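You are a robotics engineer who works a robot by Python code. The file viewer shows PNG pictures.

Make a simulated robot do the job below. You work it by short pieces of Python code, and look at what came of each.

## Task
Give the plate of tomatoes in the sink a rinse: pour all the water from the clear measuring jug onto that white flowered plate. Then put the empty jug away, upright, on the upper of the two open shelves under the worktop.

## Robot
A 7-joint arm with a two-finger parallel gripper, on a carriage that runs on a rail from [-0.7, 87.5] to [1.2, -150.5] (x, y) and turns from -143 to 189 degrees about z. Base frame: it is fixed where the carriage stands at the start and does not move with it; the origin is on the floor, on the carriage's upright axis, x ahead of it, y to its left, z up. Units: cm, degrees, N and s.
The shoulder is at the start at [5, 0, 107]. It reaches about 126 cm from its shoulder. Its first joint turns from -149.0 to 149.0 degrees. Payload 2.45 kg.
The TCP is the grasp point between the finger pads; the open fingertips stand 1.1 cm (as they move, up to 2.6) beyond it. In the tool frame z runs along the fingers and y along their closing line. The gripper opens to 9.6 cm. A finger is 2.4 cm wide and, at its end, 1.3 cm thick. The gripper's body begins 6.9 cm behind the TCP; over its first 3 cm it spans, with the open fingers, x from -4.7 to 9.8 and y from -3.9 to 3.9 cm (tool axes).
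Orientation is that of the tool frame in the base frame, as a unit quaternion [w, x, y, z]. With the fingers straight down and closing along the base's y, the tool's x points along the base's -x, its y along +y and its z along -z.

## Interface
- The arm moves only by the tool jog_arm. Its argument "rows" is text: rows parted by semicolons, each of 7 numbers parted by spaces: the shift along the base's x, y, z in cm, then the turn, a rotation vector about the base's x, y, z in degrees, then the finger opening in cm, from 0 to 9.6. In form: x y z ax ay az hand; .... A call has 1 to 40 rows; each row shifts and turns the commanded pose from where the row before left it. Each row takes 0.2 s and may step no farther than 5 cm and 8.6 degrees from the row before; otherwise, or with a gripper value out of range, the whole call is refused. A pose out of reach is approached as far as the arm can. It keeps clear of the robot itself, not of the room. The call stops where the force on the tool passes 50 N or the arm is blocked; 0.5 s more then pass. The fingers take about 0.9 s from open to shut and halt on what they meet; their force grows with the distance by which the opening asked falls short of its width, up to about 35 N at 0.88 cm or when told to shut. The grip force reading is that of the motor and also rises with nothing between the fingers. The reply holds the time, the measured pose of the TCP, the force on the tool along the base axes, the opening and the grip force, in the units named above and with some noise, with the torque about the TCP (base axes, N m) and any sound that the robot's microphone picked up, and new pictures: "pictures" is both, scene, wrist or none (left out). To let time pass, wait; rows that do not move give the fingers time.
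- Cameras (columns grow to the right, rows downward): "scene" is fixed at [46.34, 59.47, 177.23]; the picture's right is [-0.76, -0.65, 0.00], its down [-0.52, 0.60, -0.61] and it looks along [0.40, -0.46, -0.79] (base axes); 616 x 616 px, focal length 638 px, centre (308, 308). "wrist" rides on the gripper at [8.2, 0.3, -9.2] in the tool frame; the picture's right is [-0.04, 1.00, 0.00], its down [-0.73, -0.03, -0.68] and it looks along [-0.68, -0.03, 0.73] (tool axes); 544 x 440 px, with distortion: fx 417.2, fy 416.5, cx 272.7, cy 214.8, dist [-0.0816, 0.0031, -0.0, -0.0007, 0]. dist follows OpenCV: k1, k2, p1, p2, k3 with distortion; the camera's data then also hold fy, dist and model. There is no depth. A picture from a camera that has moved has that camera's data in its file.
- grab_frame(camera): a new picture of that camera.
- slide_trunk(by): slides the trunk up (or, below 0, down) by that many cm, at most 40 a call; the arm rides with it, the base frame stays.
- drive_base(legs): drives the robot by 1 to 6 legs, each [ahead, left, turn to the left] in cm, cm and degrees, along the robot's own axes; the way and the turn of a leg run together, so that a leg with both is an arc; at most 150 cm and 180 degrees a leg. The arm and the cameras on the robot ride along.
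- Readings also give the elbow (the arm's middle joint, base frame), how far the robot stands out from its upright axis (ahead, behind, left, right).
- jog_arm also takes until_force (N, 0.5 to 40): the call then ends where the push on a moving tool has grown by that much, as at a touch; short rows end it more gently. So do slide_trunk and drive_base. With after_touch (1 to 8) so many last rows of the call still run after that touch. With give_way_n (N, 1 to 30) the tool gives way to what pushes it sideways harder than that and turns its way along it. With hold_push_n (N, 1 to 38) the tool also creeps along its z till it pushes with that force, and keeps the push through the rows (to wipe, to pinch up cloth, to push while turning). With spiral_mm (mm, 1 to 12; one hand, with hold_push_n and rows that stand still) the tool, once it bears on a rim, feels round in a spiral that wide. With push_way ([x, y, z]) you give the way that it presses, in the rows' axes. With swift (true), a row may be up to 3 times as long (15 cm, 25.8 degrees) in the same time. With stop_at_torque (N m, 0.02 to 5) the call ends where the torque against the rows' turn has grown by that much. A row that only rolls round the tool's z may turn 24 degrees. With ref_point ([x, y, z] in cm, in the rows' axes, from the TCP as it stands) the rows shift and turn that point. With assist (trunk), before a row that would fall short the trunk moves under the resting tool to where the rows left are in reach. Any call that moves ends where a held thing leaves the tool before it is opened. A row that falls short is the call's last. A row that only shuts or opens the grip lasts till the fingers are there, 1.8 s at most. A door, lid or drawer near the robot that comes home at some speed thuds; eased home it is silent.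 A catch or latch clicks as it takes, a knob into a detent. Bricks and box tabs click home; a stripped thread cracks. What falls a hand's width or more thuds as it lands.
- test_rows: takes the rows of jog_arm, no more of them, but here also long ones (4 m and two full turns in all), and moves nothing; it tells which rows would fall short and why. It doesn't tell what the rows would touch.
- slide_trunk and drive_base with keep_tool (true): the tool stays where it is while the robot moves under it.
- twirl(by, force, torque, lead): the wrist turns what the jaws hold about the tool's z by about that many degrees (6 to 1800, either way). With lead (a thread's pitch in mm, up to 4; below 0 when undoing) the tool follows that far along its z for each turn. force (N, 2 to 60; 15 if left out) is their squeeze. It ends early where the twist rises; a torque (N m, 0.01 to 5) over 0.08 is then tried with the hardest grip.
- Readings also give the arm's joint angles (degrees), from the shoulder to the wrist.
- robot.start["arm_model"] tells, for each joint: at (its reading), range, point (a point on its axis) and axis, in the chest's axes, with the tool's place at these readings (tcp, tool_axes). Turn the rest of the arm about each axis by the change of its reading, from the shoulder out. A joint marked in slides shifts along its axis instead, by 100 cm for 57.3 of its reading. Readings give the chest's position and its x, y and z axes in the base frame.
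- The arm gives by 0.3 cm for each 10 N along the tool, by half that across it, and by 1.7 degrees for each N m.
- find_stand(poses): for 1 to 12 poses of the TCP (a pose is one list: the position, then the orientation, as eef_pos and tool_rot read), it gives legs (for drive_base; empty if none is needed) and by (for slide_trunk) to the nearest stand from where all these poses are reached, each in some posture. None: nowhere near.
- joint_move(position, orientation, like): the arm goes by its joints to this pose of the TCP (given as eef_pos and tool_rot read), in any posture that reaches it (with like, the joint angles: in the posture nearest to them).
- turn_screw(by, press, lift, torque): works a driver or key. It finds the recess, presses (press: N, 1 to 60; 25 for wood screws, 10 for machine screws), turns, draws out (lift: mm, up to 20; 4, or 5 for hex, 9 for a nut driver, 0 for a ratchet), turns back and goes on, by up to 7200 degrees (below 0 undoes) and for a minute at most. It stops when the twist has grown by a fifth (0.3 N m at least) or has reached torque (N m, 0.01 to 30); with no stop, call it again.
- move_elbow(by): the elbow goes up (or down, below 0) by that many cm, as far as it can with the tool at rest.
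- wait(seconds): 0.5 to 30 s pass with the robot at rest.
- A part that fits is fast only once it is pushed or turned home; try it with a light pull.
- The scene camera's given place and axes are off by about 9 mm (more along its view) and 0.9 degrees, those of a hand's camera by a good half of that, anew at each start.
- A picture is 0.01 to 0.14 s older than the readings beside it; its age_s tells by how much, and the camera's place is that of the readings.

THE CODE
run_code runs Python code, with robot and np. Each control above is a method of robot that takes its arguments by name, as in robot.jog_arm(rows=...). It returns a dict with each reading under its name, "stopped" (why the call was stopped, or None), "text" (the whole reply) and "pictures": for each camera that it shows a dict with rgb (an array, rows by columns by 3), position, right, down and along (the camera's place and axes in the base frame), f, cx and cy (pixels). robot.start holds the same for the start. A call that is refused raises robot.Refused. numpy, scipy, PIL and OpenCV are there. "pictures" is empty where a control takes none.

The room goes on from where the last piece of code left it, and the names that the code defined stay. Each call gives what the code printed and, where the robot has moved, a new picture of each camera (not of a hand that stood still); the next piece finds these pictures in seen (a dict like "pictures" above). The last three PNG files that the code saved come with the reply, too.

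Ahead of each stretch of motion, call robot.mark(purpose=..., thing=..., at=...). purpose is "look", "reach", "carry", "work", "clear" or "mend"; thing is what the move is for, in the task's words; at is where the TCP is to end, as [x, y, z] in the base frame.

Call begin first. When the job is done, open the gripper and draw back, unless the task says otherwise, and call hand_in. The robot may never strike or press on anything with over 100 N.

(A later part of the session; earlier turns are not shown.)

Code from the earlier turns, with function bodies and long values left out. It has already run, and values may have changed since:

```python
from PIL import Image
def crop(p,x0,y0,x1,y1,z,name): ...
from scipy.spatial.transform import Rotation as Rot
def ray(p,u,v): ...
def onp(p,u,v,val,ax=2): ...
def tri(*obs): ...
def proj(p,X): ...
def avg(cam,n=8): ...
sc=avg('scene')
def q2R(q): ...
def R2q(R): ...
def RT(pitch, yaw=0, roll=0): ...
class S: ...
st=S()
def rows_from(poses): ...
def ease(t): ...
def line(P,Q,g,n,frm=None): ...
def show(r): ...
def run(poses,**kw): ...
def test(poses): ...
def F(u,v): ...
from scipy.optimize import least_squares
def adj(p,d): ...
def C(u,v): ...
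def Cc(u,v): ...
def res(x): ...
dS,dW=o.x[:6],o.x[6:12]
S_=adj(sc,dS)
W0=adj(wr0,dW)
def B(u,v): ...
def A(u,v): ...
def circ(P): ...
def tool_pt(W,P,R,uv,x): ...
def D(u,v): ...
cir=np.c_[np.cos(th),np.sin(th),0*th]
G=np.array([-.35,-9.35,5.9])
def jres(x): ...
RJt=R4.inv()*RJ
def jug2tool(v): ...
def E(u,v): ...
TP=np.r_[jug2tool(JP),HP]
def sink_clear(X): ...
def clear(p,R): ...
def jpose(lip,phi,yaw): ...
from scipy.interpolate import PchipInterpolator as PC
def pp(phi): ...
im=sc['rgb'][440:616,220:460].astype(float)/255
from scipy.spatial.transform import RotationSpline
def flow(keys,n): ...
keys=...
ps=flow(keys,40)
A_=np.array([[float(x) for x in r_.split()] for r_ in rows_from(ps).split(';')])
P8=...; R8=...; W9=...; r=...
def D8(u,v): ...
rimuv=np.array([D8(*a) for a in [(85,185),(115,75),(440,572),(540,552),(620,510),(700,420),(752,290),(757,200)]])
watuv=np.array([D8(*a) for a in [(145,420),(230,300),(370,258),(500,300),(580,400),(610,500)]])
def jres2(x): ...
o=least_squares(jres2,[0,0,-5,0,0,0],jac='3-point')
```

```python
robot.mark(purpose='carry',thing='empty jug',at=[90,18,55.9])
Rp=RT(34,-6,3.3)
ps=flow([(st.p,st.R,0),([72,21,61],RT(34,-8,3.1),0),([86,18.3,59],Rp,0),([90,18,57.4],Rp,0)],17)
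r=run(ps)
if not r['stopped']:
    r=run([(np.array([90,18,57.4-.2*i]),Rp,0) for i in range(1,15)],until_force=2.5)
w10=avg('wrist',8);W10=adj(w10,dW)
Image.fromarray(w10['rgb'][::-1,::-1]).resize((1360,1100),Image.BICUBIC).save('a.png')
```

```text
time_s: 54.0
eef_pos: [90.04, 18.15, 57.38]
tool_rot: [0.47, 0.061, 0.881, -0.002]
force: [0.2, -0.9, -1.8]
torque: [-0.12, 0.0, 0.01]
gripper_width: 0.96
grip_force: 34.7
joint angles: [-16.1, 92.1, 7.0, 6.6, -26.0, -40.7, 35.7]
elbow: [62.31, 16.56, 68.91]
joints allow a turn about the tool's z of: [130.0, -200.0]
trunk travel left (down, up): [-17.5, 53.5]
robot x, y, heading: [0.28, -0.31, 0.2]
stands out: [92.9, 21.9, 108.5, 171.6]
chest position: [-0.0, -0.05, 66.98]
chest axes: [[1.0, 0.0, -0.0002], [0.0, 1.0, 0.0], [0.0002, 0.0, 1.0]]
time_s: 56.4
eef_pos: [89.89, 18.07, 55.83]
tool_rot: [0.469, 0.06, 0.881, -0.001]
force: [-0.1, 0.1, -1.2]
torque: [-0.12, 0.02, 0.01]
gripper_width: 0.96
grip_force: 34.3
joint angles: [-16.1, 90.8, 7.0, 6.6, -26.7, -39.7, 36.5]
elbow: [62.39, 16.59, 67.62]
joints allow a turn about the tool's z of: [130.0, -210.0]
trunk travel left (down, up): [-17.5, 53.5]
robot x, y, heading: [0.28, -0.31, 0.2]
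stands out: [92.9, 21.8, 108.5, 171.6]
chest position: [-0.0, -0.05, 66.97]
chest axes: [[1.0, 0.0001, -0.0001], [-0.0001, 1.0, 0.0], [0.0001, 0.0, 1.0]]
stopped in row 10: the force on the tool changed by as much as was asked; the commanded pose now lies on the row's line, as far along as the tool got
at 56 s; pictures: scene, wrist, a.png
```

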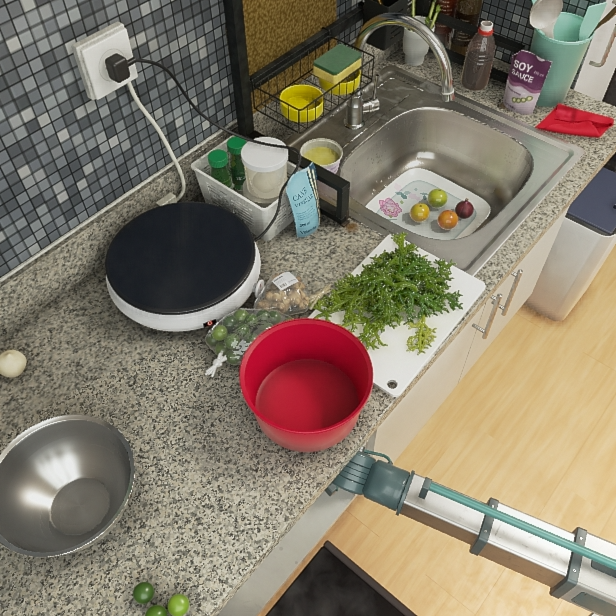

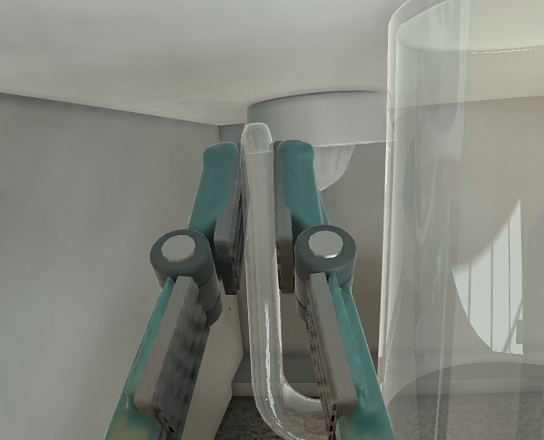

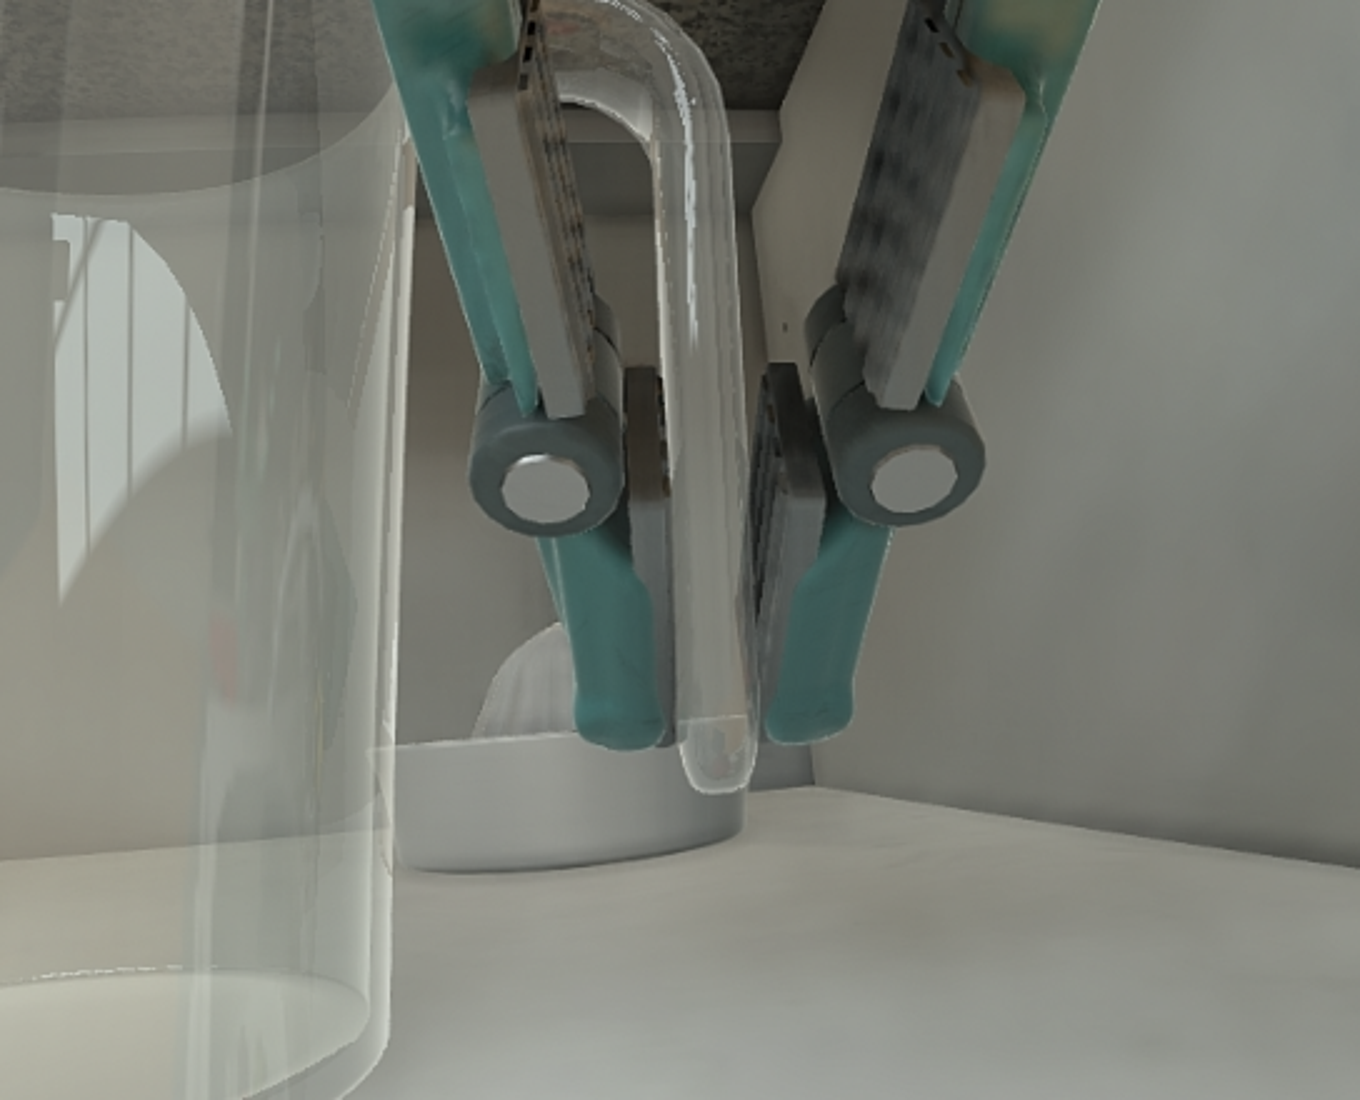

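```python
print(tri((W9,*F(765,884)),(W10,*F(815,786))))
robot.mark(purpose='clear',thing='empty jug',at=[64,21.5,60])
p=st.p+[0,0,-.1];Rn=st.R
r=run([(p,Rn,0),(p,Rn,1.4),(p,Rn,2.6),(p,Rn,2.6)])
if not r['stopped'] and r['gripper_width']>2.2:
    ps=flow([(p,Rn,2.6),(p+[-6,.6,.5],Rn,2.6),([64,21.5,60],Rn,2.6)],14)
    ps=[(a,b,2.6 if a[0]>79 else 9.6) for a,b,c in ps]
    r=run(ps)
w11=avg('wrist',8);W11=adj(w11,dW);s11=avg('scene',8)
Image.fromarray(w11['rgb'][::-1,::-1]).resize((1360,1100),Image.BICUBIC).save('a.png')
Image.fromarray(np.clip(np.abs(s11['rgb'].astype(int)-sc['rgb'])*3,0,255).astype(np.uint8)).resize((924,924)).save('b.png')
crop(s11,340,60,600,280,4,'c.png')
```

```text
(array([127.77,   7.37,  50.13]), [0.21, 0.21])
time_s: 57.9
eef_pos: [89.9, 18.19, 55.71]
tool_rot: [0.47, 0.06, 0.881, -0.001]
force: [-0.9, 0.1, 0.4]
mean force: [0.14, -0.05, 0.03]
torque: [-0.03, -0.04, 0.04]
gripper_width: 2.64
grip_force: 0.0
joint angles: [-16.1, 90.7, 7.0, 6.6, -26.8, -39.5, 36.7]
elbow: [62.13, 16.73, 67.78]
joints allow a turn about the tool's z of: [130.0, -210.0]
trunk travel left (down, up): [-17.5, 53.5]
robot x, y, heading: [0.28, -0.31, 0.2]
stands out: [93.1, 21.8, 108.5, 171.6]
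chest position: [-0.01, -0.05, 66.98]
chest axes: [[1.0, 0.0, 0.0], [0.0, 1.0, 0.0], [0.0, 0.0, 1.0]]
time_s: 61.2
eef_pos: [64.03, 21.45, 60.08]
tool_rot: [0.472, 0.06, 0.88, -0.002]
force: [0.6, -0.4, -0.5]
torque: [0.0, 0.01, -0.01]
gripper_width: 9.54
grip_force: 0.0
joint angles: [-28.9, 96.2, 0.5, 0.2, -35.9, -50.7, 48.2]
elbow: [37.53, 18.01, 70.82]
joints allow a turn about the tool's z of: [120.0, -220.0]
trunk travel left (down, up): [-17.5, 53.5]
robot x, y, heading: [0.28, -0.31, 0.2]
stands out: [66.3, 21.9, 108.5, 171.6]
chest position: [-0.01, -0.05, 66.98]
chest axes: [[1.0, 0.0, 0.0], [0.0, 1.0, 0.0], [0.0, 0.0, 1.0]]
at 61 s; pictures: scene, wrist, a.png, b.png, c.png
```

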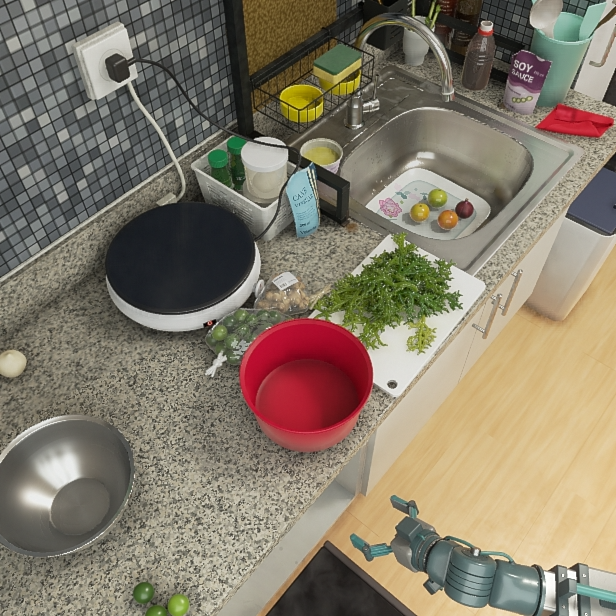

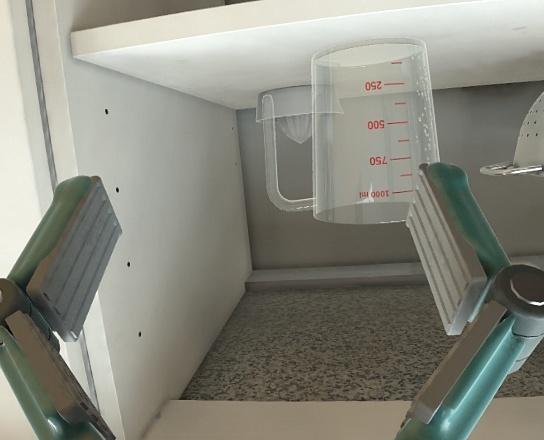

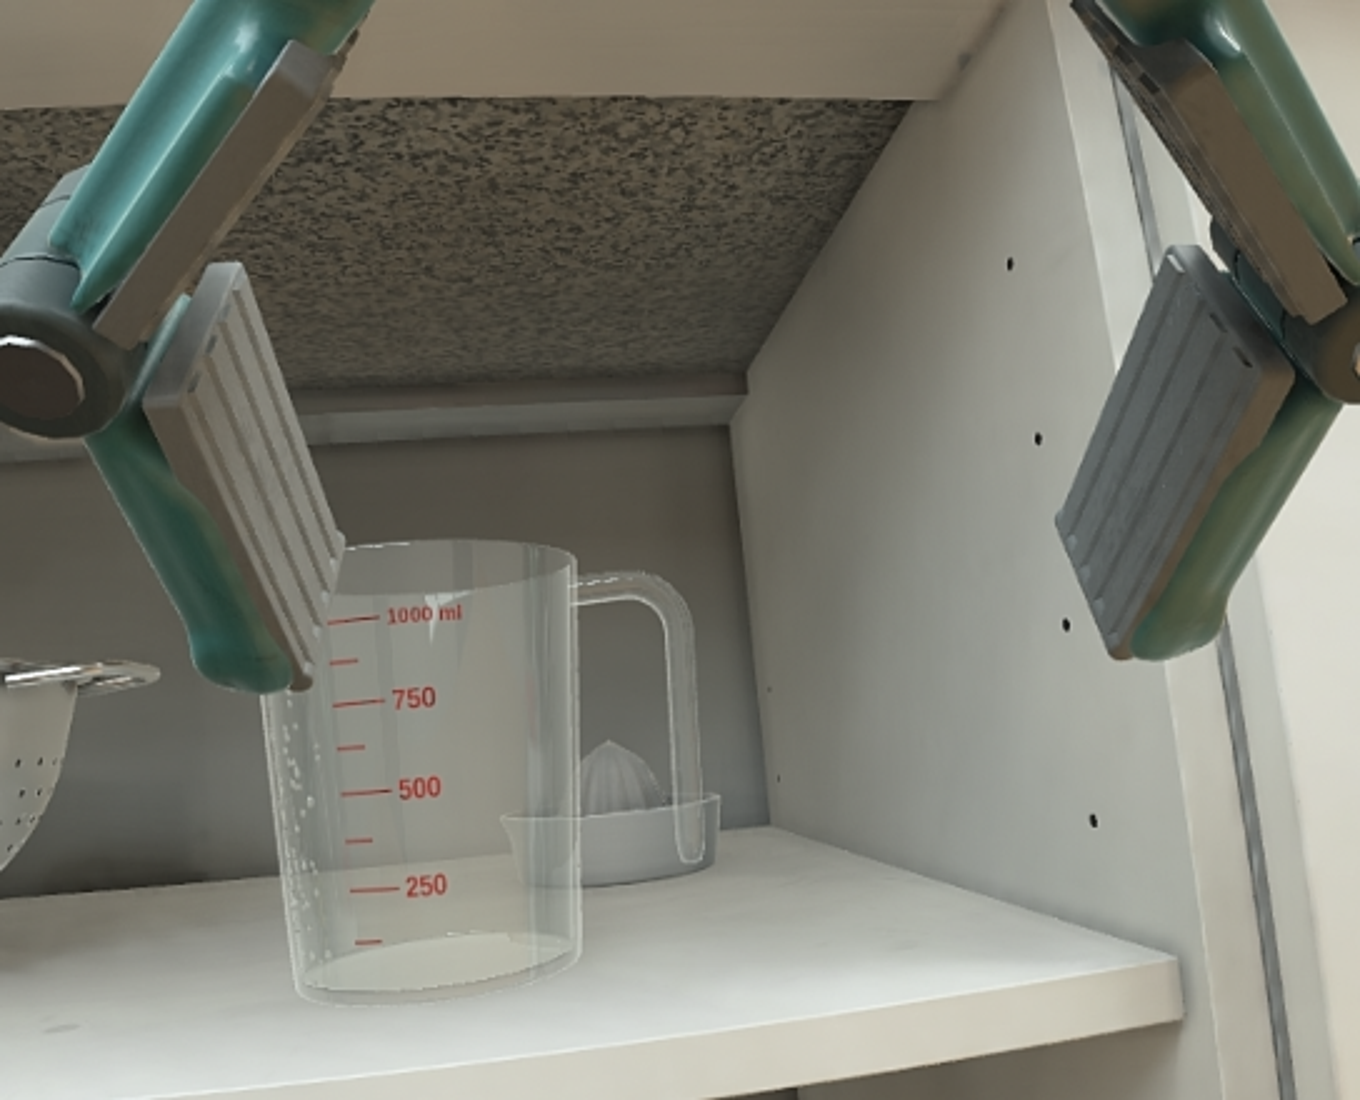

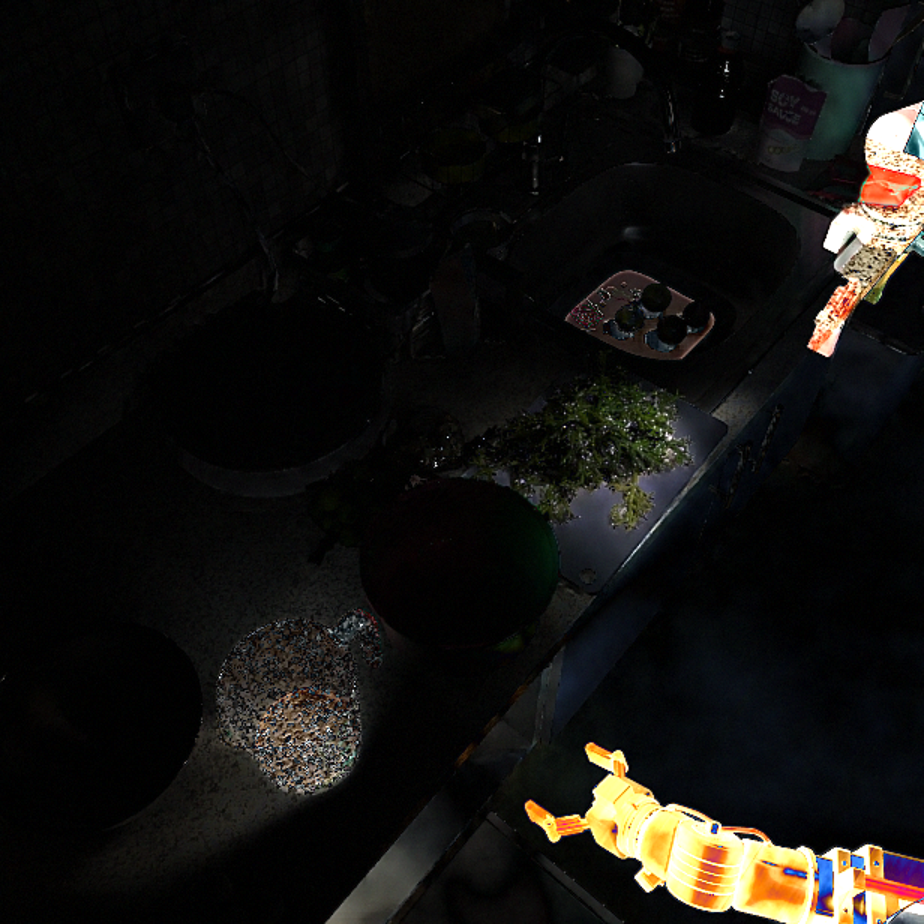

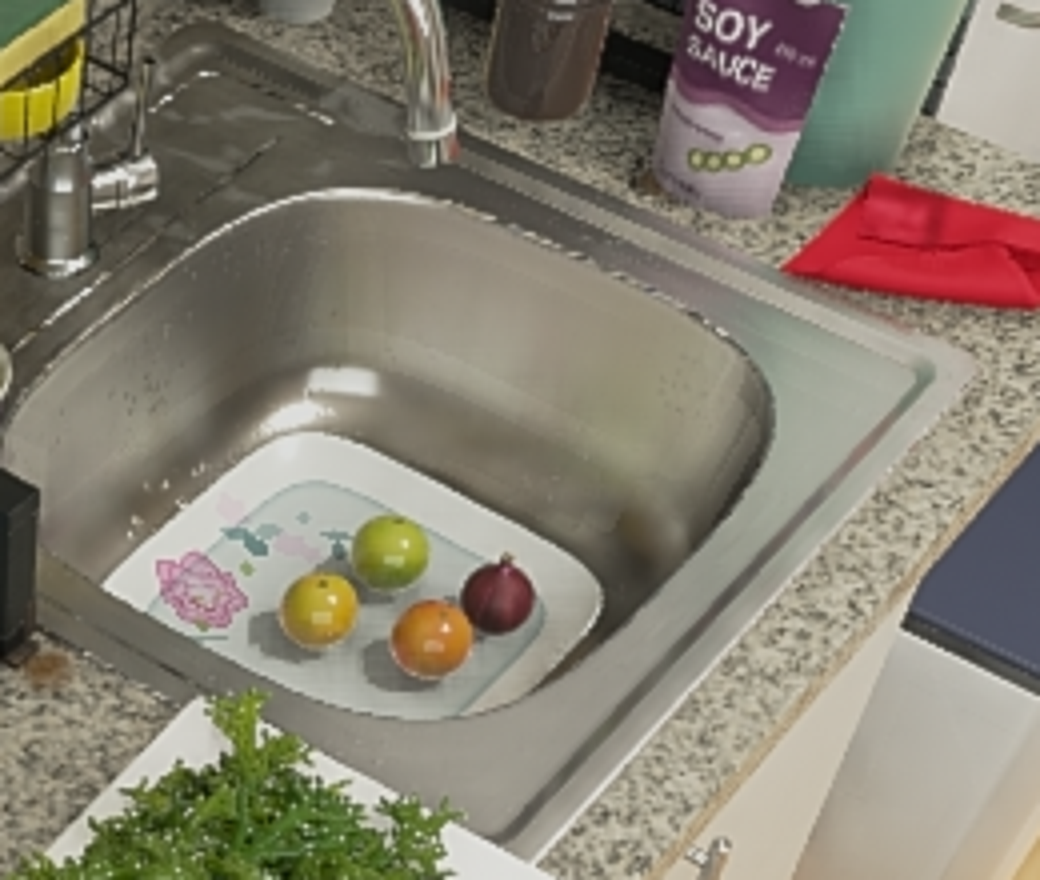

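Request:
hand_in()

```text
Handed in.
```

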